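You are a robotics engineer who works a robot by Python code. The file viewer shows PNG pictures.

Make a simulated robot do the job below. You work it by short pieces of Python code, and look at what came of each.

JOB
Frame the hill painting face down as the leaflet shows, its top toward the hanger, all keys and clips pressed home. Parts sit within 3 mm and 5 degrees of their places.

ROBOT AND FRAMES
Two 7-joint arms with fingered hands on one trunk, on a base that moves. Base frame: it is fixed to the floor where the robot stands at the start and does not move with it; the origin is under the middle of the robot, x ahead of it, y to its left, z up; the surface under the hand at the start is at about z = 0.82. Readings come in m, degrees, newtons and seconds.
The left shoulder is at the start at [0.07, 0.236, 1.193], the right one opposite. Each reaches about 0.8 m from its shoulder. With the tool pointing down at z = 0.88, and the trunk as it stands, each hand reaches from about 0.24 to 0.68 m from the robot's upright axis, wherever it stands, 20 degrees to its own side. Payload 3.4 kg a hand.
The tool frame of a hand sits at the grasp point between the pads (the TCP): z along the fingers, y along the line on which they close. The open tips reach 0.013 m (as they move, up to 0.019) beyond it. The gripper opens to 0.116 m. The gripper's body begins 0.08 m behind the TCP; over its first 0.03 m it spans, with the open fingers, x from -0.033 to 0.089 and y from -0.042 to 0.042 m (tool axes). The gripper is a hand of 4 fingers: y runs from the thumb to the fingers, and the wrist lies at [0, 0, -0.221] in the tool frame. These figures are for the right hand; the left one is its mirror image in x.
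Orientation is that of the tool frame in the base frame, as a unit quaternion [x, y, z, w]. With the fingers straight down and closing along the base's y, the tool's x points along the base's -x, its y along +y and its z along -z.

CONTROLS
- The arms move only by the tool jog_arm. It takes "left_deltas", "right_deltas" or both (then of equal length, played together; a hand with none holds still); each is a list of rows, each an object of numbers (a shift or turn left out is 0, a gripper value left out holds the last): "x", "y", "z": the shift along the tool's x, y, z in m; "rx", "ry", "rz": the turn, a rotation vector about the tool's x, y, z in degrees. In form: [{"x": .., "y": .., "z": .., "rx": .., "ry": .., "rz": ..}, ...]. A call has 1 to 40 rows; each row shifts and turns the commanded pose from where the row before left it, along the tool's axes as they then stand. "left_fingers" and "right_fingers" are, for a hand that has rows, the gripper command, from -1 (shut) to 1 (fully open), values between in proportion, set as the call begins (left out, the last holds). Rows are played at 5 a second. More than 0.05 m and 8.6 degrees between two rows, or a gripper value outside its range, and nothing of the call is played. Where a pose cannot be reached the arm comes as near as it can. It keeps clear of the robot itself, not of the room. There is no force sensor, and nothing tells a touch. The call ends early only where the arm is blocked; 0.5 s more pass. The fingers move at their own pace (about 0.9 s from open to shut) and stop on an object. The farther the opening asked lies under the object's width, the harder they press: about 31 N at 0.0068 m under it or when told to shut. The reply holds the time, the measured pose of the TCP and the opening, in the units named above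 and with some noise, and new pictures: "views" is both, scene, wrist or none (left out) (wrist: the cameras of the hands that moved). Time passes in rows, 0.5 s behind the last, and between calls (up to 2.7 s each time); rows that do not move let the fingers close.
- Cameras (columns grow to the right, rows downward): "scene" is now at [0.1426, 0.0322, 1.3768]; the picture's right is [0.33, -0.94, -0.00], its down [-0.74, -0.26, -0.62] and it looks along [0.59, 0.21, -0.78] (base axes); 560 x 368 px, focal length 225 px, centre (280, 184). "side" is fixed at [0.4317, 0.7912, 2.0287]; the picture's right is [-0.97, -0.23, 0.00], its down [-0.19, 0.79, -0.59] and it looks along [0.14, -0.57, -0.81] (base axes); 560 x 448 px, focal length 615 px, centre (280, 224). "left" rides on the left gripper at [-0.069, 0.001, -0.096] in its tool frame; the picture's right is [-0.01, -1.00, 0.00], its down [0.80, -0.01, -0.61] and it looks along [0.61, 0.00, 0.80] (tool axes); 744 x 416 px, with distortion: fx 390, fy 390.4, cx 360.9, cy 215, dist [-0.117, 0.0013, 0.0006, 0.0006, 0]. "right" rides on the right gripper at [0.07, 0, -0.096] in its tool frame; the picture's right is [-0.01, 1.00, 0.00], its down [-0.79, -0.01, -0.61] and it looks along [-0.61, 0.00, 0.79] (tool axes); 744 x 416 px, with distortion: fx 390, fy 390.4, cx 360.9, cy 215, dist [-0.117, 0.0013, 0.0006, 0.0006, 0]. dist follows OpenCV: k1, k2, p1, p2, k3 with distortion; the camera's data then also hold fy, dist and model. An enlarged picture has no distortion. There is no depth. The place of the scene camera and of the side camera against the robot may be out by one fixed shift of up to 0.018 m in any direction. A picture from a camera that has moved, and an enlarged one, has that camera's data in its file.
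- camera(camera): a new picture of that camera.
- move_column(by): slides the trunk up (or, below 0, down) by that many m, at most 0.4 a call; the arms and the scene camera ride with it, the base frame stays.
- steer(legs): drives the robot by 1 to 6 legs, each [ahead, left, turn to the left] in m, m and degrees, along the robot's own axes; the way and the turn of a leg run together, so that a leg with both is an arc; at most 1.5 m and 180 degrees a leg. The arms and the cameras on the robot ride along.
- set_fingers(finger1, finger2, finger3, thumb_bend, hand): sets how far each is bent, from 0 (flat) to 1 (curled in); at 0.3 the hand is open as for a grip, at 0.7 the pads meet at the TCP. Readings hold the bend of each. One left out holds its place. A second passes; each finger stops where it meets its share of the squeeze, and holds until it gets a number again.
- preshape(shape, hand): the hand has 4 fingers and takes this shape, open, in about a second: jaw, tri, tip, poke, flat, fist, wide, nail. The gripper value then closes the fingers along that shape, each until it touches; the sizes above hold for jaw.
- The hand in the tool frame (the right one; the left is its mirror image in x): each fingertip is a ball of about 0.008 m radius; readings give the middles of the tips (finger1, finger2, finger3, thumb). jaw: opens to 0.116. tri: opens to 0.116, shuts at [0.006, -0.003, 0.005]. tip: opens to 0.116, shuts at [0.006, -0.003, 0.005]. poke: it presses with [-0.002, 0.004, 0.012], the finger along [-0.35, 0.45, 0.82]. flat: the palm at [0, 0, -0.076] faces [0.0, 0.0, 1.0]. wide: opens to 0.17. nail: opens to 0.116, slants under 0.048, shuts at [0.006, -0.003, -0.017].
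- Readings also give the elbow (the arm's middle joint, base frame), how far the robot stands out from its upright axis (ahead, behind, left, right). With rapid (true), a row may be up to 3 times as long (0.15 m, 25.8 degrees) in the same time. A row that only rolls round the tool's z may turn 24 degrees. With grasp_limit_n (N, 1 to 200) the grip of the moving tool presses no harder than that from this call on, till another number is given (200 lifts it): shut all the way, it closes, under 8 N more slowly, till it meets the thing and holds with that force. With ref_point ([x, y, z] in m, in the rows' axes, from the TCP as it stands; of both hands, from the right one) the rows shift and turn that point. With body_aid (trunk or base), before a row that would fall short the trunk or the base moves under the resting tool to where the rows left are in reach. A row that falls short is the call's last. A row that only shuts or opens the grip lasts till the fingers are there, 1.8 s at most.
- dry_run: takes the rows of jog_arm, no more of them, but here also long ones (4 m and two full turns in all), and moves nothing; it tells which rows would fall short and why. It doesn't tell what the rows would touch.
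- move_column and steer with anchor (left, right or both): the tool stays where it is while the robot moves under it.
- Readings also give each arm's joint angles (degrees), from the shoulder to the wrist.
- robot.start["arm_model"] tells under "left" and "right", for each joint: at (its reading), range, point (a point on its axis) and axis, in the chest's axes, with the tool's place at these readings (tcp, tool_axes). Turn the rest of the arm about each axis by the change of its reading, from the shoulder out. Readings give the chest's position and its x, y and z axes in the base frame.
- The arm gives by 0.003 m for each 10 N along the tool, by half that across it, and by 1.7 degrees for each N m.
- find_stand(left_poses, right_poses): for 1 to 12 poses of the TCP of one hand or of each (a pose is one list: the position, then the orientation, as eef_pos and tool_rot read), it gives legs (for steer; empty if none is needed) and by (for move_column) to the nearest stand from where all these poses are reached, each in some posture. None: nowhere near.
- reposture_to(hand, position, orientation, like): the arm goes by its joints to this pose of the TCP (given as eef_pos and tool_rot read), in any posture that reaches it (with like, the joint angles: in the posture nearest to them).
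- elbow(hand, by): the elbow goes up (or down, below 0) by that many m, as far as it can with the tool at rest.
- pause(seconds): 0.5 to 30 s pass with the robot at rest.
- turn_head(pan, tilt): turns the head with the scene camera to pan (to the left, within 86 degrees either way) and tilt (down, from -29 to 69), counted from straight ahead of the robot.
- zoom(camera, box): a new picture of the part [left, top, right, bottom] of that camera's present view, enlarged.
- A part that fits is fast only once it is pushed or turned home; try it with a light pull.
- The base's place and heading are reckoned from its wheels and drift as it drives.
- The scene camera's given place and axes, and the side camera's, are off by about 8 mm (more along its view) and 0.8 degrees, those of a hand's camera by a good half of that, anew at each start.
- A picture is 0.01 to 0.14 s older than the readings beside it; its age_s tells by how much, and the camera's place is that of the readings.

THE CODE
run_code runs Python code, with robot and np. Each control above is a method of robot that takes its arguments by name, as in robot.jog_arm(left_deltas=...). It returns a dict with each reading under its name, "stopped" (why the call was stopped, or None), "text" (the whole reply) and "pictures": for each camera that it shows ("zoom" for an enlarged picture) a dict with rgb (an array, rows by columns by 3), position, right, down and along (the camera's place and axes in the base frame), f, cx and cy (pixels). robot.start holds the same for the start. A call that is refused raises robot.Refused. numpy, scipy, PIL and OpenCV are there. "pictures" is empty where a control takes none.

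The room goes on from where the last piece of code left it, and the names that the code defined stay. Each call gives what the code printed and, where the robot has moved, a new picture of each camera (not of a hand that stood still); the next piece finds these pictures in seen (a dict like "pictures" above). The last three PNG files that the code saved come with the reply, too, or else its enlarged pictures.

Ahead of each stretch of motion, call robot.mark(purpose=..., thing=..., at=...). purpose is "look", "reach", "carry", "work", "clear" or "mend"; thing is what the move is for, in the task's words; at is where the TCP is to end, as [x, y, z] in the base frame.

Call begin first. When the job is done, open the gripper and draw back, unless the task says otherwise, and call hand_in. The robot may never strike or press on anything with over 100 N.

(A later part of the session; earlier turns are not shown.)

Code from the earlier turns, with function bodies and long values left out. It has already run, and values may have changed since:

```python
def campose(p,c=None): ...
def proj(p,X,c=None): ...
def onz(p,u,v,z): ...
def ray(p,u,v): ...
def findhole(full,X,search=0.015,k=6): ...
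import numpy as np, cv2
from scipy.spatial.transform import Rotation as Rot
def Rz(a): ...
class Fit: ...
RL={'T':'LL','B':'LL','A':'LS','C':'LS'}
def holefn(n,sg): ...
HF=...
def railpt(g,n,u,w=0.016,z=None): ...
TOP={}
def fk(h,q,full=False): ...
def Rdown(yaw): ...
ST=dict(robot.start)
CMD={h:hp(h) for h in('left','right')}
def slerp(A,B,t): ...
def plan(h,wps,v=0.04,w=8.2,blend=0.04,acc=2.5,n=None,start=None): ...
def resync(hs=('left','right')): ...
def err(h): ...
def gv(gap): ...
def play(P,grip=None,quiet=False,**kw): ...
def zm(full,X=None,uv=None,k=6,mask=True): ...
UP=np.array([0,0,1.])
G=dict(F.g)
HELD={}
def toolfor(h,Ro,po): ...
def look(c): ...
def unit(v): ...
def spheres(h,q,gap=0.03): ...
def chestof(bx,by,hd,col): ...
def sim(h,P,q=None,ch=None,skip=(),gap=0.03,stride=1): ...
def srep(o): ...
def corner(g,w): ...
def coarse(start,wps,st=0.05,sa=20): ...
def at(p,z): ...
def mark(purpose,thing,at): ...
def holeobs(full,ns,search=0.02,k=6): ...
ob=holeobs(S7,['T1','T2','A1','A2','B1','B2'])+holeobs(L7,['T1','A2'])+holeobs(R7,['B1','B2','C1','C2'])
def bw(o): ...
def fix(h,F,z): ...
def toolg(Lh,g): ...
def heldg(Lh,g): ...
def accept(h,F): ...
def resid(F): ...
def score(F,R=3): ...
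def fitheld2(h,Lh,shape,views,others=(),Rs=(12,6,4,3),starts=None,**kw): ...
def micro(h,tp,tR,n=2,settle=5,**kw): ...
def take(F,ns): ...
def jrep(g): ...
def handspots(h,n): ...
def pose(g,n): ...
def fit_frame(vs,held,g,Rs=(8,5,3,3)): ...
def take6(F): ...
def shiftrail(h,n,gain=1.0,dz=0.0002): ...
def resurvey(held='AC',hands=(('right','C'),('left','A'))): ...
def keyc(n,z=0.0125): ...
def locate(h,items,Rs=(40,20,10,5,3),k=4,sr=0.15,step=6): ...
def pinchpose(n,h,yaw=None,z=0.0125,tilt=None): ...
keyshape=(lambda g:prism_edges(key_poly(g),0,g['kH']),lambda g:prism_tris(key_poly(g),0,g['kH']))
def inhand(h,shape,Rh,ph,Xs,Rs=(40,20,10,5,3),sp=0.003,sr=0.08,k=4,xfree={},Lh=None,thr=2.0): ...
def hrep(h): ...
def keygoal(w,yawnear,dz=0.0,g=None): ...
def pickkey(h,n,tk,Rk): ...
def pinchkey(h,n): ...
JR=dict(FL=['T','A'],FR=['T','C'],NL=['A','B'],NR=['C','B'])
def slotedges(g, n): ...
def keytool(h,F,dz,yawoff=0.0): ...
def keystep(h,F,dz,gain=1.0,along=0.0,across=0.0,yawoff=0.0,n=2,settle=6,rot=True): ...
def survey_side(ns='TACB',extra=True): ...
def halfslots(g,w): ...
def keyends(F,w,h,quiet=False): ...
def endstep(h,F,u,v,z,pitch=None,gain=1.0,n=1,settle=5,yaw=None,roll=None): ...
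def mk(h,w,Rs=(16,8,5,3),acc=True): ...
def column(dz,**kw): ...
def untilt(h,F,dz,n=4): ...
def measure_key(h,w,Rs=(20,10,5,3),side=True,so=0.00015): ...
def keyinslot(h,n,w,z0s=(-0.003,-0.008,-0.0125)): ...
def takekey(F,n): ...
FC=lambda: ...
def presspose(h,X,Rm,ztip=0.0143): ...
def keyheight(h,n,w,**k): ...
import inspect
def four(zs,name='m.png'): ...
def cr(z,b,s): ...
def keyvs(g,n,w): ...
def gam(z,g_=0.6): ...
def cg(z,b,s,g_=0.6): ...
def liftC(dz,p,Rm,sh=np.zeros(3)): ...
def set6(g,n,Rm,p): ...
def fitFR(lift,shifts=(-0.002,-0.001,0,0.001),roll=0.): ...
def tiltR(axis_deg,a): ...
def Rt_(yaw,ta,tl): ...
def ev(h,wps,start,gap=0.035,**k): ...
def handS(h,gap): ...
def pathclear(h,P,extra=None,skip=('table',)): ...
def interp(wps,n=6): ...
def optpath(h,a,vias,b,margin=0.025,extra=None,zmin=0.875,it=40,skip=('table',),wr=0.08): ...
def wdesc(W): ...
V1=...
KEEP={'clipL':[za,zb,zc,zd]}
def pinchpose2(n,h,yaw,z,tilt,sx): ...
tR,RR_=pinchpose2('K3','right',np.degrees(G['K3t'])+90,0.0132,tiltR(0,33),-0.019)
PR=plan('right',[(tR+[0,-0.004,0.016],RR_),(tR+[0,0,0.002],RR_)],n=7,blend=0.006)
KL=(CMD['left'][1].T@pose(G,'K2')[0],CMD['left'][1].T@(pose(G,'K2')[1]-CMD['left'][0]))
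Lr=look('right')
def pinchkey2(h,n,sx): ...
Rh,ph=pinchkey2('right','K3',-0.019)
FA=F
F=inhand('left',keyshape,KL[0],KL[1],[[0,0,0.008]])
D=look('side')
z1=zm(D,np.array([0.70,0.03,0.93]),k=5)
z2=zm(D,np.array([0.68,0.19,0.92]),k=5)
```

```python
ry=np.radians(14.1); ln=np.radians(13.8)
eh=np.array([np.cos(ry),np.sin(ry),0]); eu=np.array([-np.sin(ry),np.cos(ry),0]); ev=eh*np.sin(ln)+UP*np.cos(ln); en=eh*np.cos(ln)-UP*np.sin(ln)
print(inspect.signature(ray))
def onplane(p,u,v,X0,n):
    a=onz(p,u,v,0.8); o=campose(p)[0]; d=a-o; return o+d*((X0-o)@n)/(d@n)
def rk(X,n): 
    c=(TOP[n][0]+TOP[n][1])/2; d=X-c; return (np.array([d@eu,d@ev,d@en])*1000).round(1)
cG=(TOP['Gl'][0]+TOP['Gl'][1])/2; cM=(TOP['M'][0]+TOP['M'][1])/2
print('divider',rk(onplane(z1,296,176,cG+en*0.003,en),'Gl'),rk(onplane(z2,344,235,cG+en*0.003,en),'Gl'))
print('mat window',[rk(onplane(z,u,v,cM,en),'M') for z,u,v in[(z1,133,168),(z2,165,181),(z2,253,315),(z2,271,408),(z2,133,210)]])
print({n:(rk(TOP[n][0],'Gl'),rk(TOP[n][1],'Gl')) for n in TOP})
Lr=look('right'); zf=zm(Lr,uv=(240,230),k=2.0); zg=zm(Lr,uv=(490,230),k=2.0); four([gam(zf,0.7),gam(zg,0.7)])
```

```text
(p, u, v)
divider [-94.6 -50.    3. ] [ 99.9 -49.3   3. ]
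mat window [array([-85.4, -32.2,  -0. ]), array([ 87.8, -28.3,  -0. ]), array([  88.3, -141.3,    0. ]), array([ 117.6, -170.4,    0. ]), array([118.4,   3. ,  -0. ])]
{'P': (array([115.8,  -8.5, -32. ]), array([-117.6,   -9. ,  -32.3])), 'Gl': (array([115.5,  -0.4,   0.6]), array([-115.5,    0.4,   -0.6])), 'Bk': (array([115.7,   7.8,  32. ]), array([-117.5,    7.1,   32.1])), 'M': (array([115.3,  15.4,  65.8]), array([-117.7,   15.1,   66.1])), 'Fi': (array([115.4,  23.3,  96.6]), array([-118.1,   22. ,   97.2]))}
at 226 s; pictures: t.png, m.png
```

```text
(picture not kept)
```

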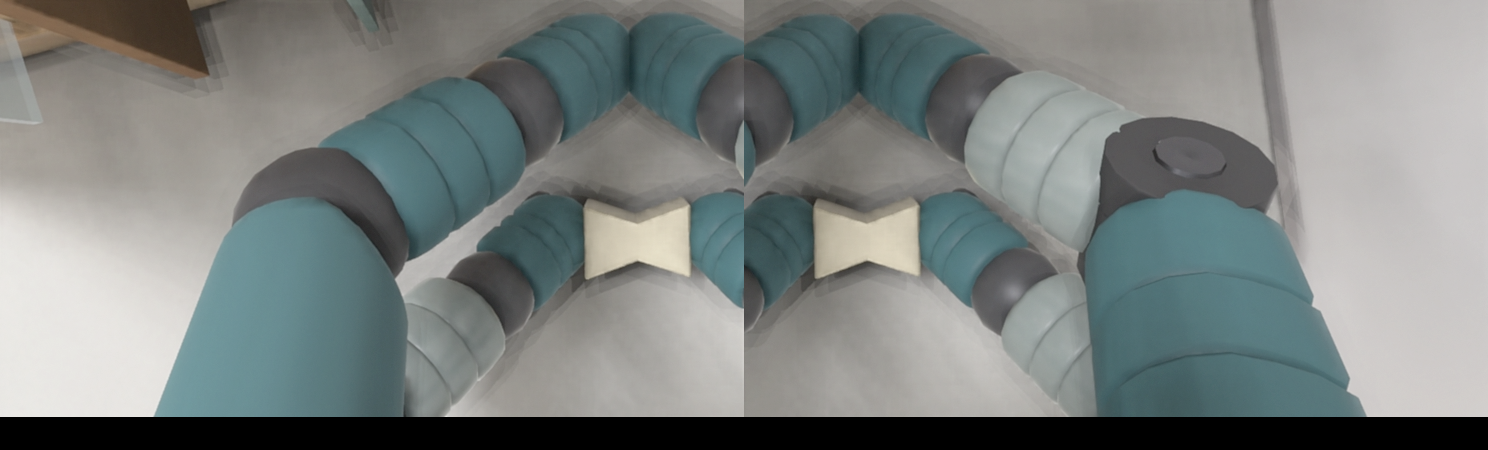

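```python
p,Rm=CMD['right']; F=locate('right',[(keyc('K3',0.008),['K3'])]) if False else None
Rt,pt=Lr['Rt'],Lr['tcp']
def intool(z,u,v,x): 
    X=onplane(z,u,v,pt+Rt@[x,0,0],Rt[:,0]); return (Rt.T@(X-pt)*1000).round(1)
for nm,z,u,v,x in[('th tip',zf,588,59,0.019),('th DIP',zf,512,112,0.019),('th PIP',zf,320,228,0.019),('f1 tip',zg,158,58,0.019),('f1 DIP',zg,234,107,0.019),('f1 PIP cap',zg,446,157,0.030),('far DIP',zf,490,294,-0.019),('far DIP r',zg,1016-744,291,-0.019)]:
    X=intool(z,u,v,x); o=campose(z); dep=((pt+Rt@X/1000)-o[0])@o[1][:,2]; print(nm,X,'mm/px',round(dep/z['f']*1000,3))
print(ST['right_fingertips'],ST['right_bend'])
```

```text
th tip [19.  -6.4  5.4] mm/px 0.163
th DIP [ 19.  -16.8 -10.5] mm/px 0.145
th PIP [ 19.  -36.3 -35.4] mm/px 0.117
f1 tip [19.   7.4  5.4] mm/px 0.163
f1 DIP [ 19.   17.5 -10.1] mm/px 0.146
f1 PIP cap [ 30.   34.4 -38.3] mm/px 0.104
far DIP [-19.  -25.  -10.4] mm/px 0.178
far DIP r [-19.   27.7 -10.7] mm/px 0.178
[[0.0187, 0.0061, 0.0041], [-0.0188, 0.0175, 0.0039], [-0.0183, -0.0144, 0.0041], [0.0194, -0.0055, 0.0034]] [0.71, 0.64, 0.66, 0.72]
at 226 s; pictures: none, as the robot has not moved
```

```python
FS=survey_side()
def frameaxes(g=None):
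    g=g or G; c=np.mean([corner(g,w) for w in('FL','FR','NL','NR')],0); t=np.mean([g['Tt']-np.pi/2,g['Bt']+np.pi/2,g['Ct'],(g['At']+np.pi+np.pi)%(2*np.pi)-np.pi]); return c,np.array([np.cos(t),np.sin(t),0]),np.array([-np.sin(t),np.cos(t),0])
fc,fx,fy=frameaxes(); print(fc,np.degrees(np.arctan2(fx[1],fx[0])))
def Rxz(x,z): z=unit(z); x=unit(x-z*(x@z)); return np.stack([x,np.cross(z,x),z],1)
def sidepose(n,depth=0.009,v=0.0865,back=0.0,lift=0.0): return TOP[n][0]-ev_*v-eu*(depth-0.005-back)+ev_*lift,Rxz(-ev_,-eu)
ev_=eh*np.sin(ln)+UP*np.cos(ln)
def laypose(al,s,z,camnear=True):
    a=np.radians(al); return at(fc+fy*s,z),Rxz(fx if camnear else -fx,-fy*np.cos(a)-UP*np.sin(a))
def sheetpath(n,camnear=True):
    a=sidepose(n,back=0.04); b=sidepose(n); c=sidepose(n,lift=0.185); d=laypose(30,0.13,0.99,camnear); m=((c[0]+d[0])/2+[0,0,0.06],slerp(c[1],d[1],0.5))
    return [a,b,c,m,d,laypose(40,0.168,0.845,camnear),laypose(40,0.20,0.85,camnear),laypose(40,0.125,0.86,camnear),laypose(20,0.2,0.92,camnear)]
def keypose(h,w,yawnear,dz=0.0):
    Rk,pk=keygoal(w,yawnear,dz); return toolfor(h,Rk,pk)
def qat(h,ch,wps,q=None,start=None,**k):
    q=np.array(ST[h+'_joint angles'] if q is None else q,float); c,C=ch; p,Rm=fk(h,q)[:2]; st=(c+C@p,C@Rm)
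    o0=sim(h,coarse(st,wps[:1],st=0.06,sa=20),q=q,ch=ch); return sim(h,coarse(wps[0],wps[1:],st=0.05,sa=20),q=o0['Q'][-1],ch=ch,**k)
print(fk('left',np.array(ST['left_joint angles']))[0])
sk=tuple('s'+n for n in TOP)
for stand in[(0.05,0.0,-20,0.14),(0.0,0.0,0,0.14),(0.05,0.0,0,0.2),(0.1,0.0,-20,0.2)]:
    ch=chestof(*stand); print(stand)
    for h,w,ys in(('left','NL',(229,49)),('right','NR',(139,-41))):
        for y in ys:
            o=qat(h,ch,[keypose(h,w,y,0.08),keypose(h,w,y,0)]); print('  ',w,y,keypose(h,w,y)[1][:,2].round(2),srep(o))
    for n in('Gl','Fi'):
        o=qat('left',ch,sheetpath(n),skip=sk); print('  ',n,srep(o))
```

```text
{'FL': (0.56, -0.45), 'FR': (-0.41, -0.59), 'NL': (1.24, -0.15), 'NR': (4.34, 0.22)}
moved [1.21, -0.08, np.float64(0.57), 0.02, 0.01, 0.03, 3.38, -0.31, 0.52, -0.3, 0.05, -0.13]
[0.4188 0.0941 0.8402] 5.045027954663464
[ 0.5915  0.1638 -0.4848]
(0.05, 0.0, -20, 0.14)
   NL 229 [ 0.21  0.21 -0.96] ({'e': 0.052, 'lim': 0.0, 'table': 0.066}, [-64.0, 25.0, 12.0, 137.0, -164.0, 70.0, 172.0])
   NL 49 [-0.21 -0.21 -0.96] ({'e': 0.0, 'lim': 6.786, 'table': 0.055}, [31.0, 90.0, -99.0, 129.0, -125.0, 35.0, 28.0])
   NR 139 [ 0.35  0.41 -0.84] ({'e': 0.0, 'self': 0.046, 'lim': 25.529, 'table': 0.052}, [42.0, 28.0, -103.0, 111.0, 18.0, -48.0, 124.0])
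   NR -41 [-0.35 -0.41 -0.84] ({'e': 0.226, 'self': -0.061, 'lim': 0.0}, [-24.0, -23.0, -27.0, 113.0, -46.0, -106.0, 172.0])
   Gl ({'e': 0.036, 'lim': 0.053, 'table': -0.005}, [-18.0, 85.0, -58.0, 76.0, 16.0, 74.0, 17.0])
   Fi ({'e': 0.14, 'lim': 0.0, 'wall': 0.034, 'table': -0.005}, [-39.0, 33.0, 33.0, 76.0, -63.0, 94.0, 60.0])
(0.0, 0.0, 0, 0.14)
   NL 229 [ 0.21  0.21 -0.96] ({'e': 0.041, 'lim': 0.115, 'table': 0.063}, [-18.0, 37.0, -21.0, 123.0, -164.0, 86.0, 172.0])
   NL 49 [-0.21 -0.21 -0.96] ({'e': 0.0, 'lim': 24.685, 'table': 0.055}, [45.0, 63.0, -90.0, 113.0, -108.0, 60.0, 9.0])
   NR 139 [ 0.35  0.41 -0.84] ({'e': 0.0, 'self': 0.077, 'lim': 19.405, 'table': 0.052}, [40.0, 44.0, -98.0, 117.0, 11.0, -48.0, 138.0])
   NR -41 [-0.35 -0.41 -0.84] ({'e': 0.0, 'lim': 18.304, 'table': 0.052}, [62.0, 3.0, -109.0, 71.0, 83.0, -93.0, -65.0])
   Gl ({'e': 0.123, 'lim': 0.0, 'table': -0.025}, [41.0, 29.0, 14.0, 2.0, -113.0, 107.0, 40.0])
   Fi ({'e': 0.23, 'lim': 0.0, 'table': -0.005}, [7.0, 47.0, -18.0, 60.0, -57.0, 86.0, 64.0])
(0.05, 0.0, 0, 0.2)
   NL 229 [ 0.21  0.21 -0.96] ({'e': 0.057, 'lim': 0.0, 'table': 0.064}, [-26.0, 38.0, -22.0, 116.0, -164.0, 73.0, 172.0])
   NL 49 [-0.21 -0.21 -0.96] ({'e': 0.0, 'lim': 27.016, 'table': 0.055}, [38.0, 61.0, -96.0, 109.0, -117.0, 50.0, 12.0])
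   NR 139 [ 0.35  0.41 -0.84] ({'e': 0.0, 'self': 0.052, 'lim': 25.662, 'table': 0.052}, [24.0, 42.0, -94.0, 109.0, -4.0, -44.0, 140.0])
   NR -41 [-0.35 -0.41 -0.84] ({'e': 0.0, 'lim': 23.393, 'table': 0.052}, [54.0, 0.0, -114.0, 67.0, 79.0, -86.0, -62.0])
   Gl ({'e': 0.12, 'lim': 0.0, 'table': -0.026}, [31.0, 29.0, 8.0, 2.0, -103.0, 104.0, 32.0])
   Fi ({'e': 0.231, 'lim': 1.698, 'table': -0.005}, [2.0, 41.0, -15.0, 53.0, -62.0, 88.0, 54.0])
(0.1, 0.0, -20, 0.2)
   NL 229 [ 0.21  0.21 -0.96] ({'e': 0.07, 'lim': 0.0, 'table': 0.065}, [-66.0, 25.0, 6.0, 125.0, -164.0, 56.0, 172.0])
   NL 49 [-0.21 -0.21 -0.96] ({'e': 0.0, 'lim': 14.496, 'table': 0.055}, [24.0, 79.0, -105.0, 121.0, -146.0, 28.0, 45.0])
   NR 139 [ 0.35  0.41 -0.84] ({'e': 0.0, 'self': 0.024, 'lim': 30.34, 'table': 0.052}, [28.0, 30.0, -101.0, 105.0, 5.0, -43.0, 123.0])
   NR -41 [-0.35 -0.41 -0.84] ({'e': 0.226, 'self': -0.064, 'lim': 0.0}, [-36.0, -23.0, -18.0, 112.0, -35.0, -87.0, 172.0])
   Gl ({'e': 0.142, 'lim': 0.0, 'wall': 0.06, 'table': -0.022}, [4.0, 40.0, -147.0, 2.0, 79.0, 111.0, 17.0])
   Fi ({'e': 0.144, 'lim': 2.996, 'wall': 0.014, 'table': -0.005}, [-39.0, 32.0, 25.0, 65.0, -62.0, 92.0, 46.0])
at 226 s; pictures: t.png
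```

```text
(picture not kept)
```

```python
bx,by,hd=ST['robot x, y, heading']
for col in(0.14,0.2,0.24):
    ch=chestof(bx,by,hd,col); dz=np.array([0,0,col-0.14])
    gl=keypose('left','NL',49,0.0); gr=keypose('right','NR',-41,0.0)
    o=qat('left',ch,[(CMD['left'][0]+[0,0,0.05],CMD['left'][1]),(np.array([0.45,0.27,0.92]),Rdown(110)),(gl[0]+[0,0,0.04],gl[1]),gl]); print(col,'NL',srep(o))
    o=qat('right',ch,[(tR+[0,-0.02,0.04],RR_)]+V1[::-1]+[(np.array([0.48,0.0,0.91]),Rdown(49)),(gr[0]+[0,0,0.04],gr[1]),gr],gap=0.02); print(col,'NR',srep(o),gr[0].round(3))
print(HF if 'HF' in globals() else None); 
D=look('side'); S=look('scene')
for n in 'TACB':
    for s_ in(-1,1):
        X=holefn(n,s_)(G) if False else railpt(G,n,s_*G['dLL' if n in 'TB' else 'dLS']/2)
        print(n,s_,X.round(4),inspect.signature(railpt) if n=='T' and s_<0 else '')
```

```text
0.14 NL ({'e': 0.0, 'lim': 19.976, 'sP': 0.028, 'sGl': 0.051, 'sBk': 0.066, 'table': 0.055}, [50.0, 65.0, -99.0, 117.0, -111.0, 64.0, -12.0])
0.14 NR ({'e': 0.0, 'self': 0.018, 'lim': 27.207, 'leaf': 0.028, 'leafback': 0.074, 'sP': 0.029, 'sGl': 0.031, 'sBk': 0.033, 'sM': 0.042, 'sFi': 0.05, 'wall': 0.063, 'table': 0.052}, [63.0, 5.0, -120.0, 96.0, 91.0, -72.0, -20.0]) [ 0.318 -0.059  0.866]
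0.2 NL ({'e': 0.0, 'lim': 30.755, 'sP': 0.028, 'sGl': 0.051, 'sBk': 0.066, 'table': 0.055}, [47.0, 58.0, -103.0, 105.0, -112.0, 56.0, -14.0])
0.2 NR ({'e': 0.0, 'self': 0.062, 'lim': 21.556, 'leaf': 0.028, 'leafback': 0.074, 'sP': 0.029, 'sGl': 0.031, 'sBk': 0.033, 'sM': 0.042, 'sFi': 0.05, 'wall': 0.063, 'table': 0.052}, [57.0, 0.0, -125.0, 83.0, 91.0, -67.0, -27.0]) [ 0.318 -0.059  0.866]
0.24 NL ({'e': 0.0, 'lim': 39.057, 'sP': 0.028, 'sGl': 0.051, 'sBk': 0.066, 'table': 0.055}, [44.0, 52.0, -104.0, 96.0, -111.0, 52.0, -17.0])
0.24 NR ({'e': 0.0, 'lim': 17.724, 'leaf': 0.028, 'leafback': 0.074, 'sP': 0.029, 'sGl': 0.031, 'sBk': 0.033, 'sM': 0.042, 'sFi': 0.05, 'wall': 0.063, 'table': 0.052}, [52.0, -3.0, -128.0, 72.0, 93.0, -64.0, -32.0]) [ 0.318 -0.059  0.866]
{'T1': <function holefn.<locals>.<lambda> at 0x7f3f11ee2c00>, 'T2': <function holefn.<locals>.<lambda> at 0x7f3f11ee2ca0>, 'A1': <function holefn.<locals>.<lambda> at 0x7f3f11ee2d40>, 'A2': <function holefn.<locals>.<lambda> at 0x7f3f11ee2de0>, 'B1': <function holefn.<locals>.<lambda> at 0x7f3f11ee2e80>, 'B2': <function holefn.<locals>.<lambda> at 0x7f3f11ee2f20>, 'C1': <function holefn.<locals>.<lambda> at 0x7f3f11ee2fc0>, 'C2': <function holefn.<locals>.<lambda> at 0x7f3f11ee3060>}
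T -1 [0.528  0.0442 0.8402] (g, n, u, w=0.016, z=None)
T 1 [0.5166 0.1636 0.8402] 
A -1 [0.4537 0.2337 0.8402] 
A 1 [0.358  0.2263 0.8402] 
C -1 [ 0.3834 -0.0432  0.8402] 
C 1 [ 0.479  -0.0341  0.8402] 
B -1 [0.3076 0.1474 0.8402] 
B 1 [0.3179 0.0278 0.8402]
at 226 s; pictures: none, as the robot has not moved
```

```python
def holes_in(full,ns='TACB',search=0.008,g=None):
    out={}
    for n in ns:
        for k in(n+'1',n+'2'):
            X=HF[k](g or G); uv=proj(full,X)[0]; Hh,Ww=full['rgb'].shape[:2]
            if not(10<uv[0]<Ww-10 and 10<uv[1]<Hh-10): continue
            z,b=findhole(full,X,search=search,k=6 if full['cam'] in('side','scene') else 3)
            if b is None: continue
            o,Rm=campose(z); rad=0.0024*z['f']/((X-o)@Rm[:,2]); Y=onz(z,b[0][0],b[0][1],X[2])
            out[k]=dict(z=z,uv=b[0],r=b[1]/rad,q=b[2],Y=Y,d=(Y-X)[:2]*1000)
    return out
for c,full in(('side',D),('scene',S)):
    for k,o in holes_in(full).items(): print(c,k,o['d'].round(2),round(o['r'],2),round(o['q'],2))
ob=holeobs(D,'TB'); print(type(ob),[type(x) for x in ob[0]],ob[0][1:] )
four([gam(zm(D,corner(G,'NR'))),gam(zm(D,corner(G,'NL'))),gam(zm(S,corner(G,'NR')+[0.02,0,0])),gam(zm(S,corner(G,'NL')))])
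```

```text
side T1 [0.08 0.31] 0.86 1.33
side T2 [-0.02  0.49] 0.97 1.82
side A1 [-2.53 -7.7 ] 1.12 0.08
side A2 [-4.97 -1.99] 1.1 0.19
side C1 [-0.02 -0.12] 0.95 1.27
side C2 [-0.17 -0.04] 0.94 1.23
side B1 [-0.01 -0.12] 0.98 1.32
side B2 [-3.03  8.55] 1.12 -0.02
scene T1 [4.31 3.03] 0.99 2.86
scene T2 [4.02 2.85] 1.03 2.36
scene A1 [4.17 2.65] 1.04 1.18
scene A2 [4.28 2.54] 1.0 1.18
scene C1 [3.82 2.49] 1.12 0.68
scene C2 [3.67 2.64] 1.12 1.19
scene B1 [4.02 2.58] 1.14 1.69
scene B2 [4.36 2.78] 1.13 0.91
Traceback (most recent call last):
  File "code169", line 14, in <module>
    ob=holeobs(D,'TB'); print(type(ob),[type(x) for x in ob[0]],ob[0][1:] )
KeyError: 'T'
at 226 s; pictures: t.png
```

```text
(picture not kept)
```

```python
def fstate(g=None):
    g=g or G; t0=g['Tt']-np.pi/2; w=lambda a:round(float((np.degrees(a)+180)%360-180),2)
    print('angles T,A,C,B',w(t0),w(g['At']-np.pi),w(g['Ct']),w(g['Bt']+np.pi/2)); jrep(g)
    RT,pT=pose(g,'T')
    for n,(Rn,pn) in dict(A=(Rz(np.pi/2),[0.15,0.12,0]),C=(Rz(-np.pi/2),[-0.15,0.12,0]),B=(Rz(np.pi),[0,0.24,0])).items():
        Rr,pr=pose(g,n); L_=g[RL[n]]/2; print('  ',n,'ends off (along T, inward)',[((RT.T@(pr+Rr@[s_*L_,0,0]-pT)-(np.array(pn)+Rn@[s_*L_,0,0]))[:2]*1000).round(1).tolist() for s_ in(-1,1)])
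fstate()
four([gam(zm(D,corner(G,'NR'))),gam(zm(D,corner(G,'NL'))),gam(zm(S,corner(G,'NR')+[0.02,0,0])),gam(zm(S,corner(G,'NL')))])
```

```text
angles T,A,C,B 5.41 4.42 5.43 4.92
{'FL': (0.56, -0.45), 'FR': (-0.41, -0.59), 'NL': (1.24, -0.15), 'NR': (4.34, 0.22)}
   A ends off (along T, inward) [[0.4, -0.2], [4.6, -0.2]]
   C ends off (along T, inward) [[0.6, 0.1], [0.7, 0.1]]
   B ends off (along T, inward) [[3.7, 0.9], [3.7, 3.5]]
at 226 s; pictures: t.png, m.png
```

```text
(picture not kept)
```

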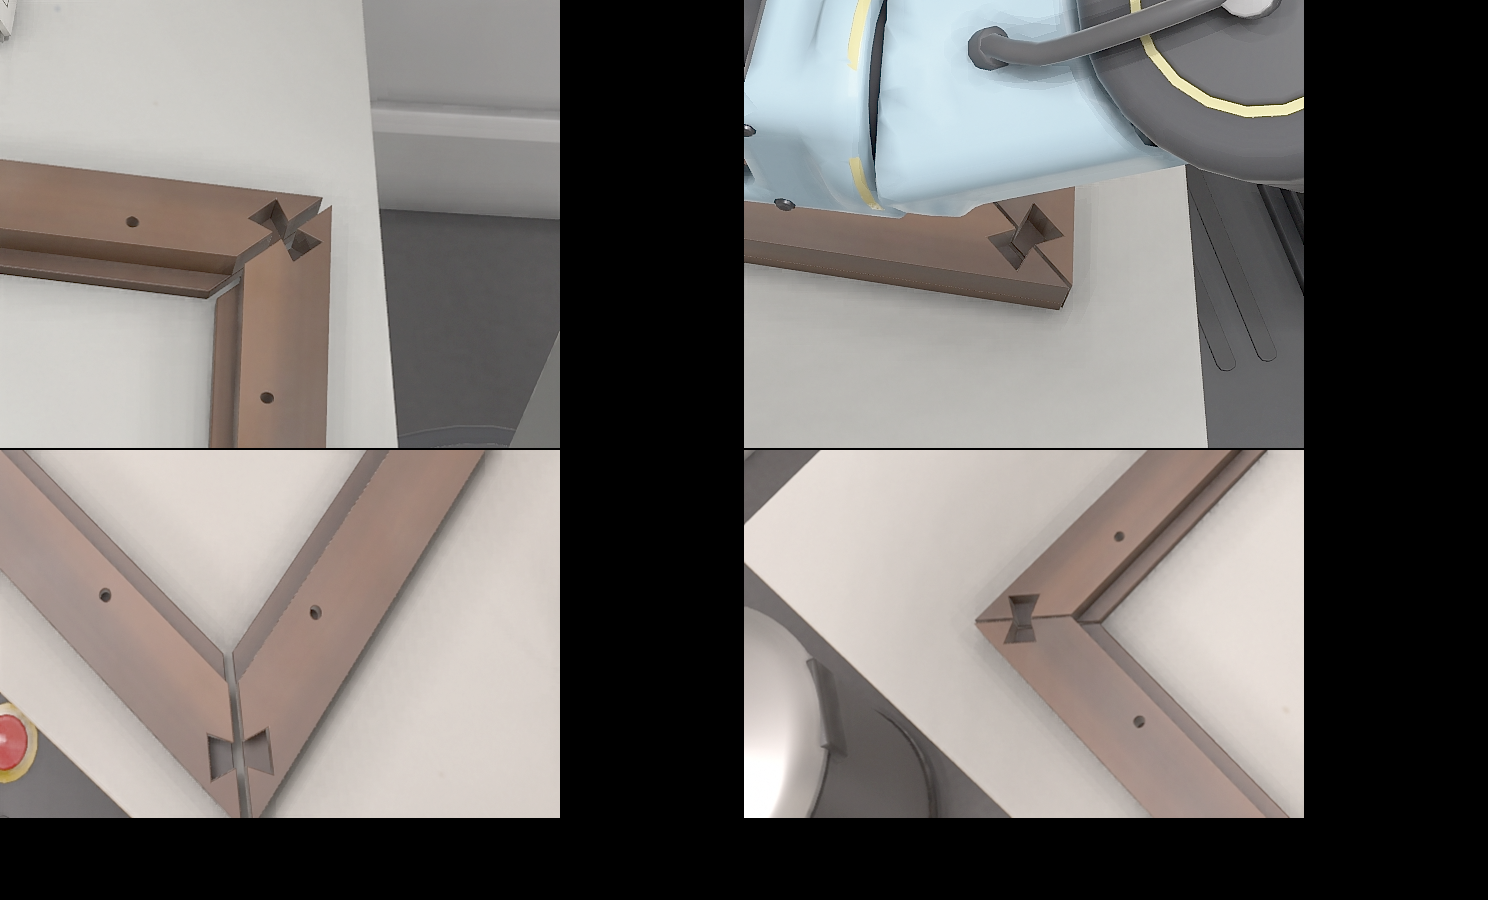

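```python
gl=keypose('left','NL',49,0.012); gr=keypose('right','NR',-41,0.0)
mark('carry','key',gl[0])
column(0.06)
print(err('left'),err('right'))
waitR=(np.array([0.44,-0.035,0.93]),gr[1])
V2=optpath('right',CMD['right'],[(np.array([0.71,-0.075,0.915]),V1[3][1]),V1[2],V1[1],(np.array([0.53,-0.03,0.92]),V1[0][1])],waitR,margin=0.028,zmin=0.89); wdesc(V2)
PR=plan('right',V2+[waitR],v=0.035,blend=0.03)
WL=[(np.array([0.46,0.27,0.91]),slerp(CMD['left'][1],gl[1],0.55)),(gl[0]+[0.005,0.002,0.02],gl[1]),gl]
PL=plan('left',WL,n=len(PR),blend=0.03)
oR=sim('right',PR,gap=0.02); oL=sim('left',PL,gap=0.01); print(len(PR),srep(oR),srep(oL))
def pairgap(oL,oR): return round(float(min((np.linalg.norm(a[:,None,:3]-b[None,:,:3],axis=2)-a[:,3,None]-b[None,:,3]).min() for a,b in zip([spheres('left',q) for q in oL['Q']],[spheres('right',q) for q in oR['Q']]))),3)
print(pairgap(oL,oR))
```

```text
column 0.06 chest moved 60.7 dq {'left': [0.3, -0.1, -0.9, -0.2, 0.7, -0.4, 0.1], 'right': [0.5, 0.0, -1.3, 0.0, 1.2, 0.4, -0.3]} t 227.8
(array([-1.0494, -2.0789, -3.2918]), array([-0.033,  0.209, -0.262])) (array([-1.4063,  0.1901, -1.8941]), array([-0.052 ,  0.1925,  0.306 ]))
min clear 0.0201 cost 0.329
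   [ 0.698 -0.101  0.922] z [-0.19  0.35 -0.92] yaw -89
   [ 0.618 -0.075  0.932] z [-0.28  0.08 -0.96] yaw -101
   [ 0.545 -0.057  0.934] z [-0.44 -0.11 -0.89] yaw -80
   [ 0.487 -0.042  0.934] z [-0.45 -0.33 -0.83] yaw -23
27 ({'e': 0.0, 'lim': 29.944, 'leaf': 0.027, 'leafback': 0.074, 'sP': 0.029, 'sGl': 0.029, 'sBk': 0.02, 'sM': 0.01, 'sFi': 0.019, 'wall': 0.027}, [63.0, 12.0, -108.0, 81.0, 92.0, -85.0, -41.0]) ({'e': 0.0, 'lim': 34.501, 'sP': 0.026, 'sGl': 0.023, 'sBk': 0.033, 'sM': 0.06, 'table': 0.067}, [42.0, 60.0, -95.0, 107.0, -113.0, 61.0, -15.0])
0.151
at 228 s; pictures: scene, right, left, side
```

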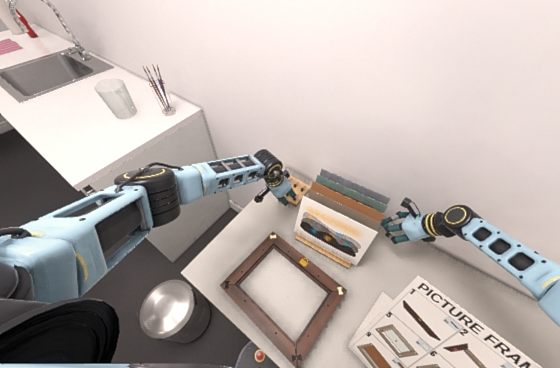

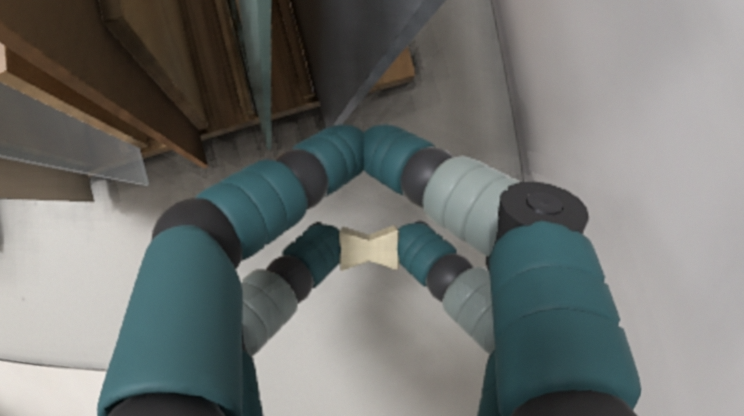

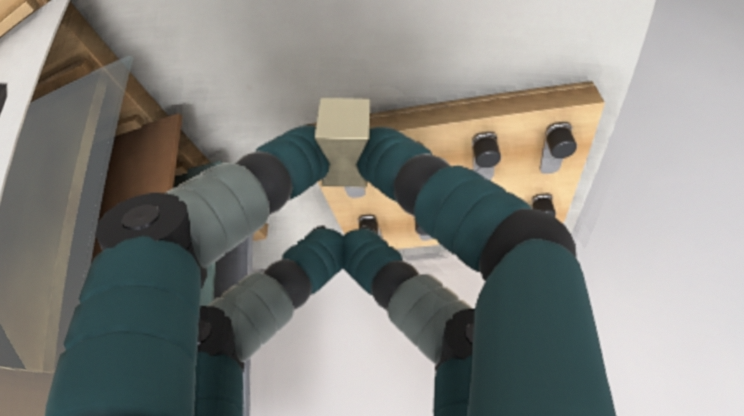

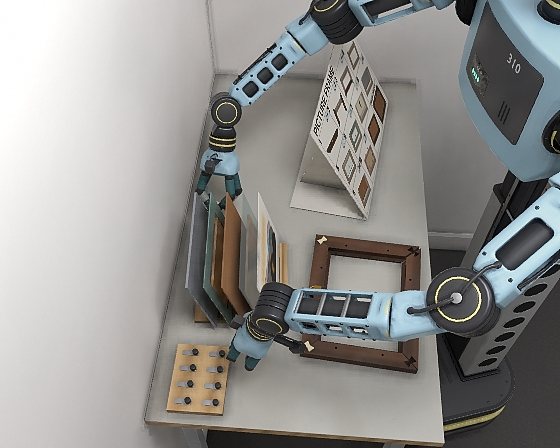

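```python
play({'left':PL+[PL[-1]]*4,'right':PR+[PR[-1]]*4})
resync()
F=mk('left','NL')
four([gam(F.vs[0][0]),F.vs[1][0],F.vs[2][0],F.vs[3][0]])
```

```text
left t 234.8 p [0.2896 0.207  0.8712] err mm [-1.3 -0.7 -2.1] deg [ 0.15 -0.01 -0.37] gap 0.0012 q [40.8, 59.2, -93.3, 106.9, -113.7, 61.7, -15.6] elb [0.123 0.374 1.267] chest [ 0.1737 -0.1102  1.3921]
right t 234.8 p [ 0.4402 -0.0375  0.927 ] err mm [ 0.2 -2.5 -3. ] deg [-0.4  -0.16 -0.1 ] gap 0.005 q [61.2, 12.4, -106.7, 81.1, 90.0, -85.6, -40.8] elb [ 0.566 -0.216  1.251] chest [ 0.1737 -0.1102  1.3921]
key-slot along,across,height [-2.01  0.72 10.22] rot [ 0.3 -0.5 -0.3] gap,slip 1.34 0.08 res [('le', 'H', 101, 0.16), ('le', 'H', 47, 0.38), ('si', 'H', 17, 1.36), ('sc', 'H', 7, 1.29)]
   {'near': ('A', 2.98, 0.65, 10.31), 'far': ('B', -1.03, 0.87, 10.13)} pitch,yaw,roll [-0.5 -0.1  0.3]
true-cmd [-0.38 -0.01  0.25] [-0.33  0.67 -0.17] true-reading [-0.38 -0.01  0.25] [-0.33  0.67 -0.17]
at 235 s; pictures: scene, right, left, side, t.png, m.png
```

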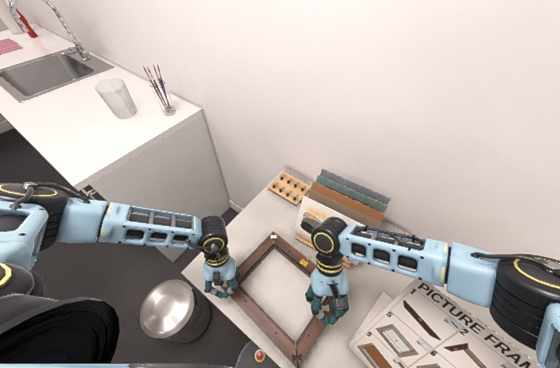

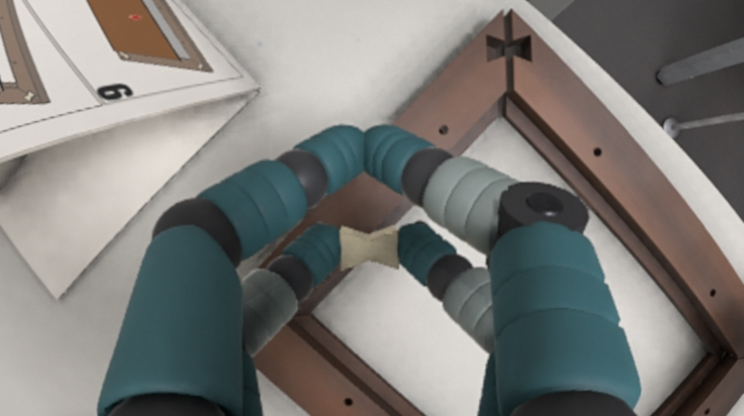

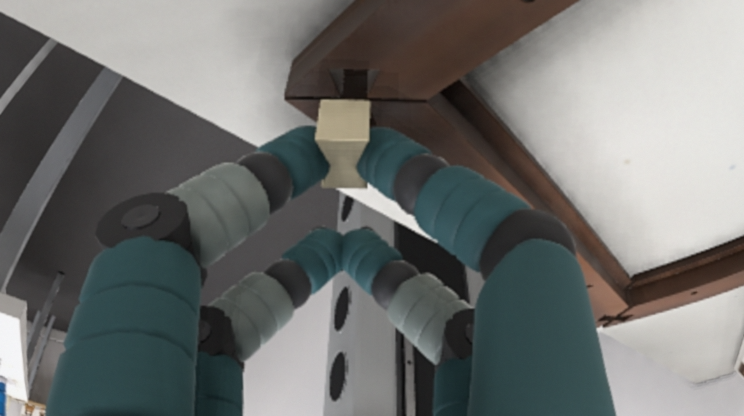

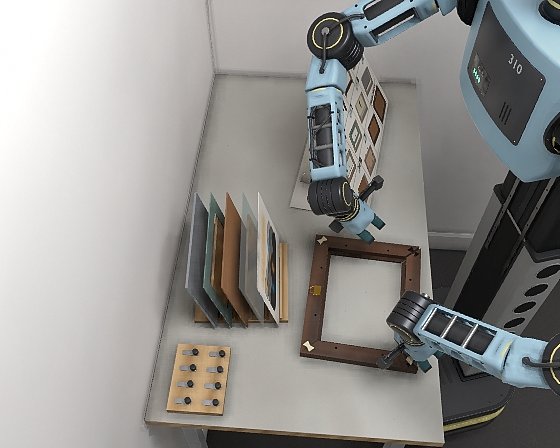

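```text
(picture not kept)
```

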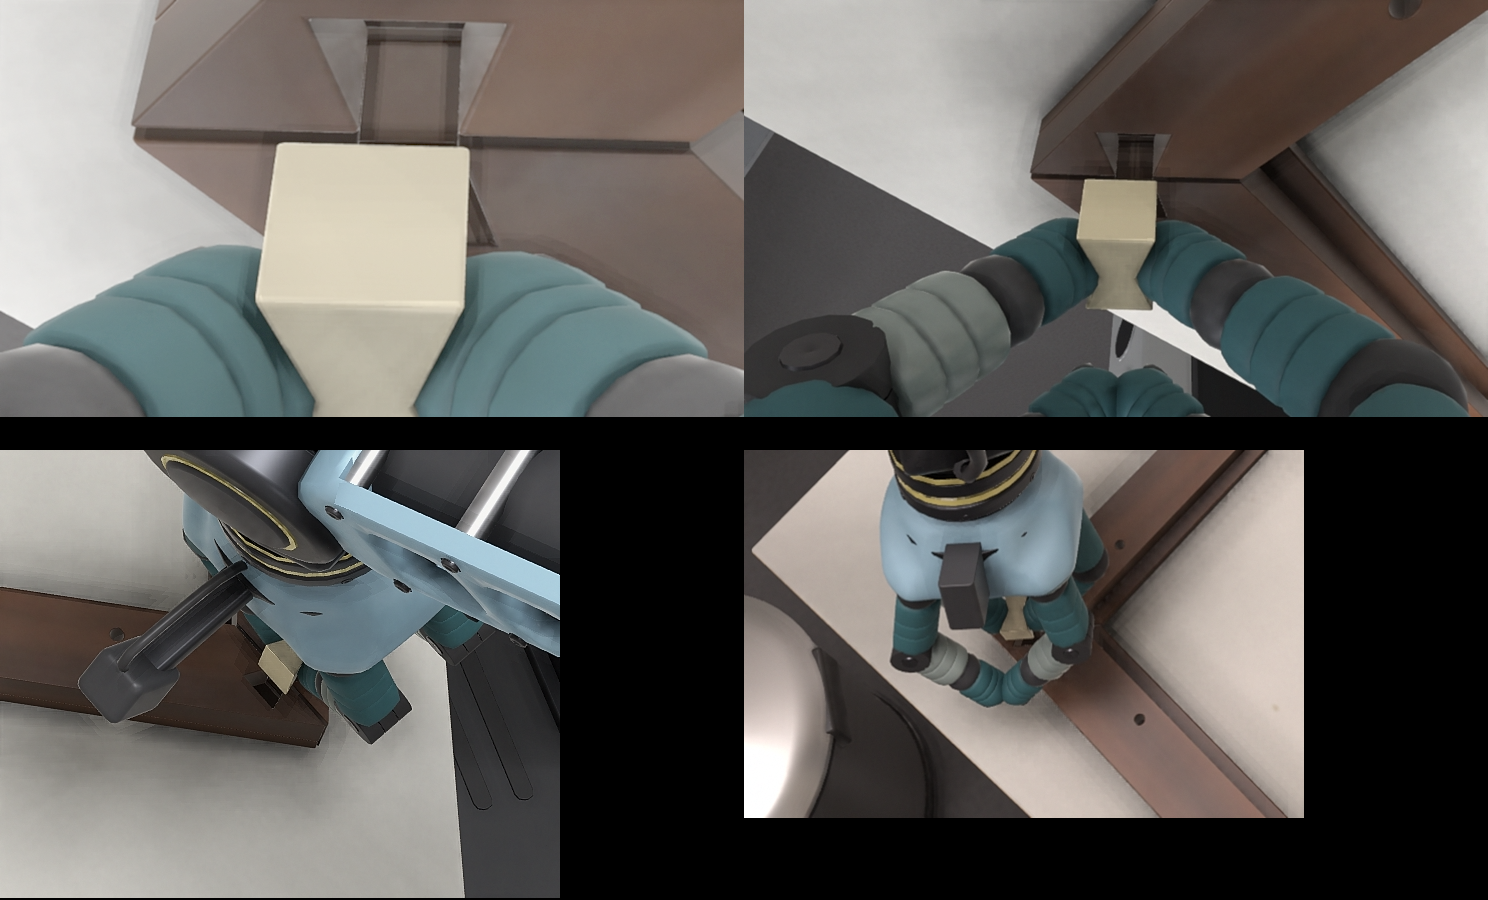

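```python
endstep('left',F,0.8,0,0.9,pitch=4,n=2,settle=5,yaw=0,roll=0)
F=mk('left','NL')
four([gam(F.vs[0][0]),F.vs[2][0]])
```

```text
step [ 2.99  2.6  -7.34] 4.53
key-slot along,across,height [2.15 1.27 3.81] rot [-0.2  3.3 -0. ] gap,slip 0.06 -0.04 res [('le', 'H', 101, 0.18), ('le', 'H', 46, 0.41), ('si', 'H', 6, 0.04), ('sc', 'H', 11, 0.93)]
   {'near': ('A', -1.8, 1.31, 3.24), 'far': ('B', 2.49, 1.27, 4.38)} pitch,yaw,roll [ 3.3  0.1 -0.2]
true-cmd [0.47 2.52 2.01] [ 0.36 -0.65  0.14] true-reading [-1.69  0.79  0.92] [0.07 0.07 0.1 ]
at 236 s; pictures: scene, left, side, t.png, m.png
```

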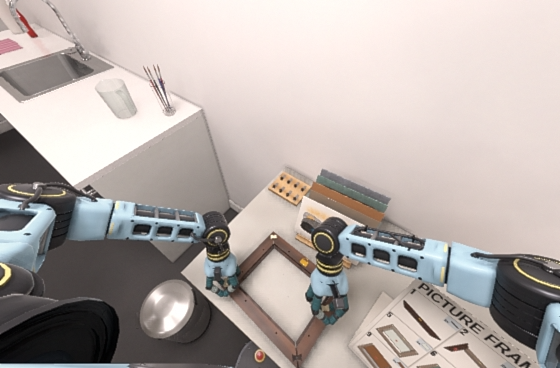

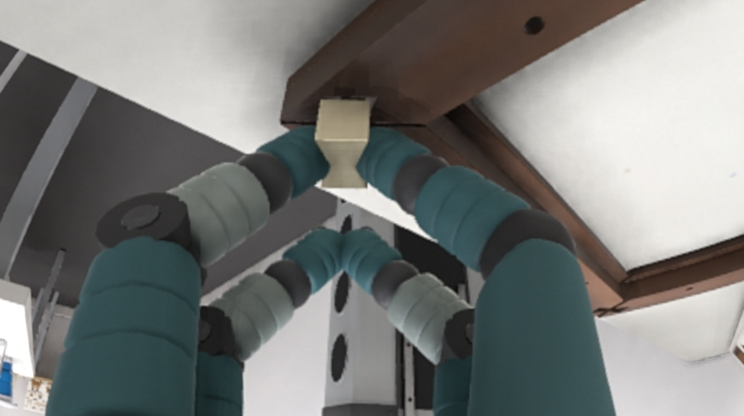

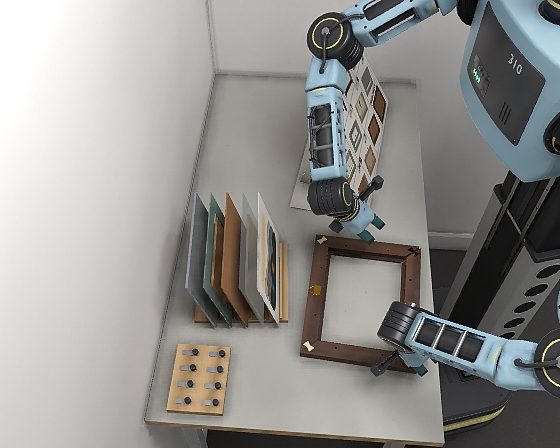

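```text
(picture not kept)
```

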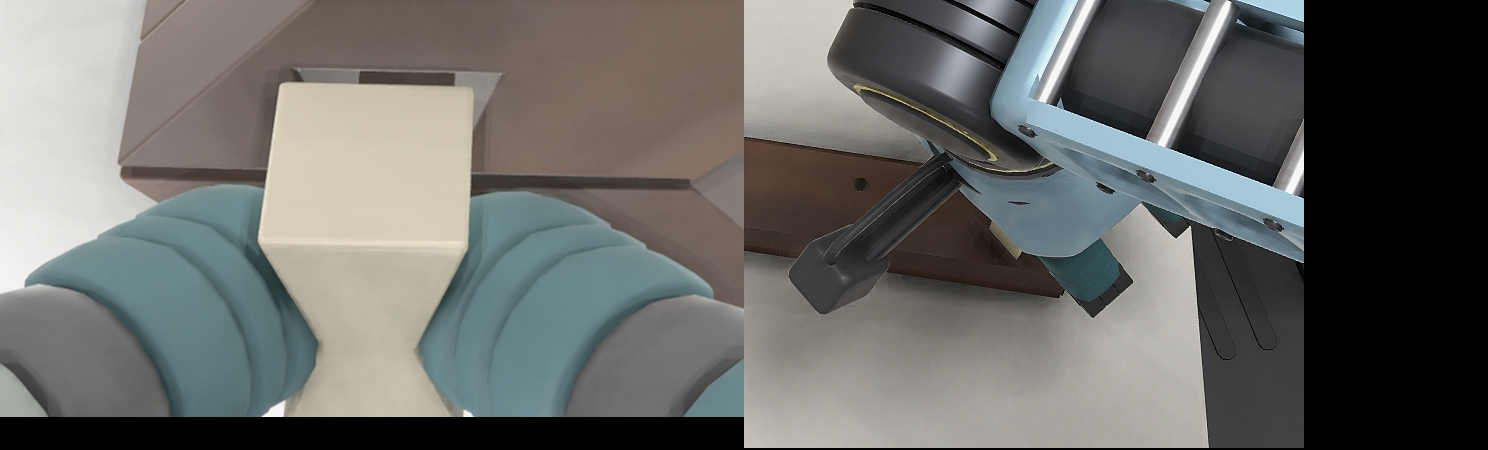

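```python
take(FS,'TACB'); jrep(G)
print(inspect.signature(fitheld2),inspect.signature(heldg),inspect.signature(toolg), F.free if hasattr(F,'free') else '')
print({k:v for k,v in F.g.items() if k.startswith('H') or k.startswith('h')}, list(F.objs.keys()), F.g0 is None)
ims=[np.array(F.draw(F.vs[i][0],F.vs[i][1],scale=1)) for i in range(4)]; four(ims)
```

```text
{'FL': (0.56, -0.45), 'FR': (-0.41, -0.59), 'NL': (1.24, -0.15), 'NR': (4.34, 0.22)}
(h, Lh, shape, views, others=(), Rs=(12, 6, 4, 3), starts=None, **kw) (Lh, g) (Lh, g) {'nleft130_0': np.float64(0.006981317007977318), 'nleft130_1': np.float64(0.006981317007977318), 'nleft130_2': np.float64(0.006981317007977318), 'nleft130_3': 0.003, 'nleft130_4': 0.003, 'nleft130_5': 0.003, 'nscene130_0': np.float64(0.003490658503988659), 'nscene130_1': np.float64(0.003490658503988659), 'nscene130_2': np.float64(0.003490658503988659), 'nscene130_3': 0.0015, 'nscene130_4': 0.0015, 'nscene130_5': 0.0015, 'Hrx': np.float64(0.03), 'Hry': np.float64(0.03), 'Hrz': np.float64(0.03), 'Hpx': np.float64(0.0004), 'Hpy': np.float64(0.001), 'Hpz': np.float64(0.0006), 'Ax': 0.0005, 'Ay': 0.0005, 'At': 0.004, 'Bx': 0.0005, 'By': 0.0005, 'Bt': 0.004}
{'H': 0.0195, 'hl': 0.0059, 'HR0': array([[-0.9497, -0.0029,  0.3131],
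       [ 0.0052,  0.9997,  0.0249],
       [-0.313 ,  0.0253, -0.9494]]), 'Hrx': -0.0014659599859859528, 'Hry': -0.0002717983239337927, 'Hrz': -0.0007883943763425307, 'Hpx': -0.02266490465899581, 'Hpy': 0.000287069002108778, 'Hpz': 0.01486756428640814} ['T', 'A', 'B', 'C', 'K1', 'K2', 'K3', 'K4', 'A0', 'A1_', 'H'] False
at 236 s; pictures: m.png
```

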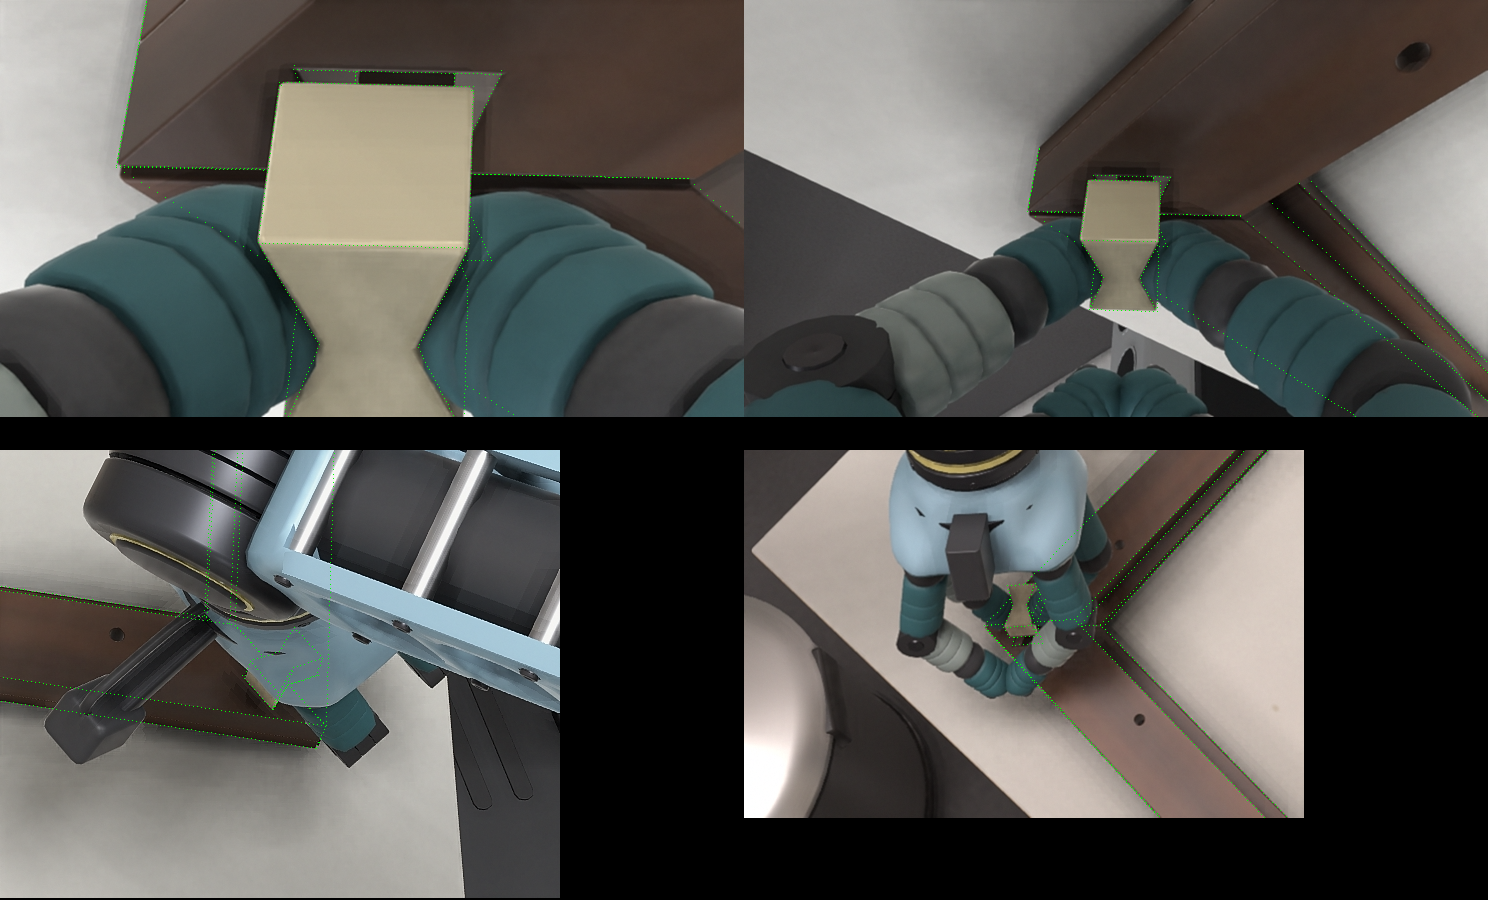

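```python
import io,contextlib
def quiet(f,*a,**k):
    with contextlib.redirect_stdout(io.StringIO()): return f(*a,**k)
def mk2(h,w,F0=None,acc=True,ds=(-0.003,-0.0015,0,0.0015),so=0.00005):
    F0=F0 or quiet(measure_key,h,w,(16,8,5,3)); Lh=F0.Lh; ns=JR[w]; k=f"n{Lh['pid']}_"; Ro,po=heldg(Lh,F0.g); los=unit(campose(Lh)[0]-po); best=None
    fr={a:s for a,s in F0.free.items() if a[0] in 'nH'}; fr.update({n+a:so*(8 if a=='t' else 1) for n in ns for a in 'xyt'})
    for a in fr:
        if a.startswith('nscene') and a[-1] in '345': fr[a]=0.004
    for d in ds:
        g=dict(F0.g)
        for n in ns:
            for a in 'xyt': g[n+a]=G[n+a]
        for i in range(3): g[k+str(i+3)]+=los[i]*d
        pri={a:(0. if a[0]=='n' else g[a]) for a in fr}
        F=Fit(g,fr,F0.objs,F0.vs,prior=pri); F.run((10,6,4,3),step=4); F.sc=score(F); F.Lh=Lh; F.vs=F0.vs
        E=keyends(F,w,h,quiet=True); print('   start',d,round(F.sc),[round(float(E['near'][a]),2) for a in 'uvz'])
        if best is None or F.sc>best.sc: best=F
    F=best; Ro,po=heldg(Lh,F.g); Rk,pk=keygoal(w,np.degrees(np.arctan2(Ro[1,0],Ro[0,0])),0,F.g); F.d=Rk.T@(po-pk)*1000; F.r=np.degrees(Rot.from_matrix(Rk.T@Ro).as_rotvec()); F.Rk=Rk; F.pk=pk
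    keyends(F,w,h); print('d',F.d.round(2),'r',F.r.round(1),[x for x in resid(F) if x[1]=='H'])
    if acc: accept(h,F)
    return F
F=mk2('left','NL',F); jrep(G)
ims=[np.array(F.draw(F.vs[i][0],F.vs[i][1],scale=1)) for i in (0,3)]; four(ims)
```

```text
start -0.003 860 [-1.46, 1.3, 2.85]
   start -0.0015 860 [-1.46, 1.3, 2.85]
   start 0 859 [-1.47, 1.3, 2.86]
   start 0.0015 860 [-1.47, 1.3, 2.86]
   {'near': ('A', -1.47, 1.3, 2.86), 'far': ('B', 3.41, 1.3, 4.0)} pitch,yaw,roll [ 3.3 -0.1 -0. ]
d [2.44 1.26 3.43] r [-0.   3.3 -0.4] [('le', 'H', 101, 0.18), ('le', 'H', 46, 0.4), ('si', 'H', 6, 0.09), ('sc', 'H', 11, 0.41)]
true-cmd [-0.05  0.   -0.28] [ 0.06  0.13 -0.3 ] true-reading [-1.75  0.79  0.64] [ 0.13  0.2  -0.2 ]
{'FL': (0.56, -0.45), 'FR': (-0.41, -0.59), 'NL': (1.24, -0.15), 'NR': (4.34, 0.22)}
at 236 s; pictures: m.png
```

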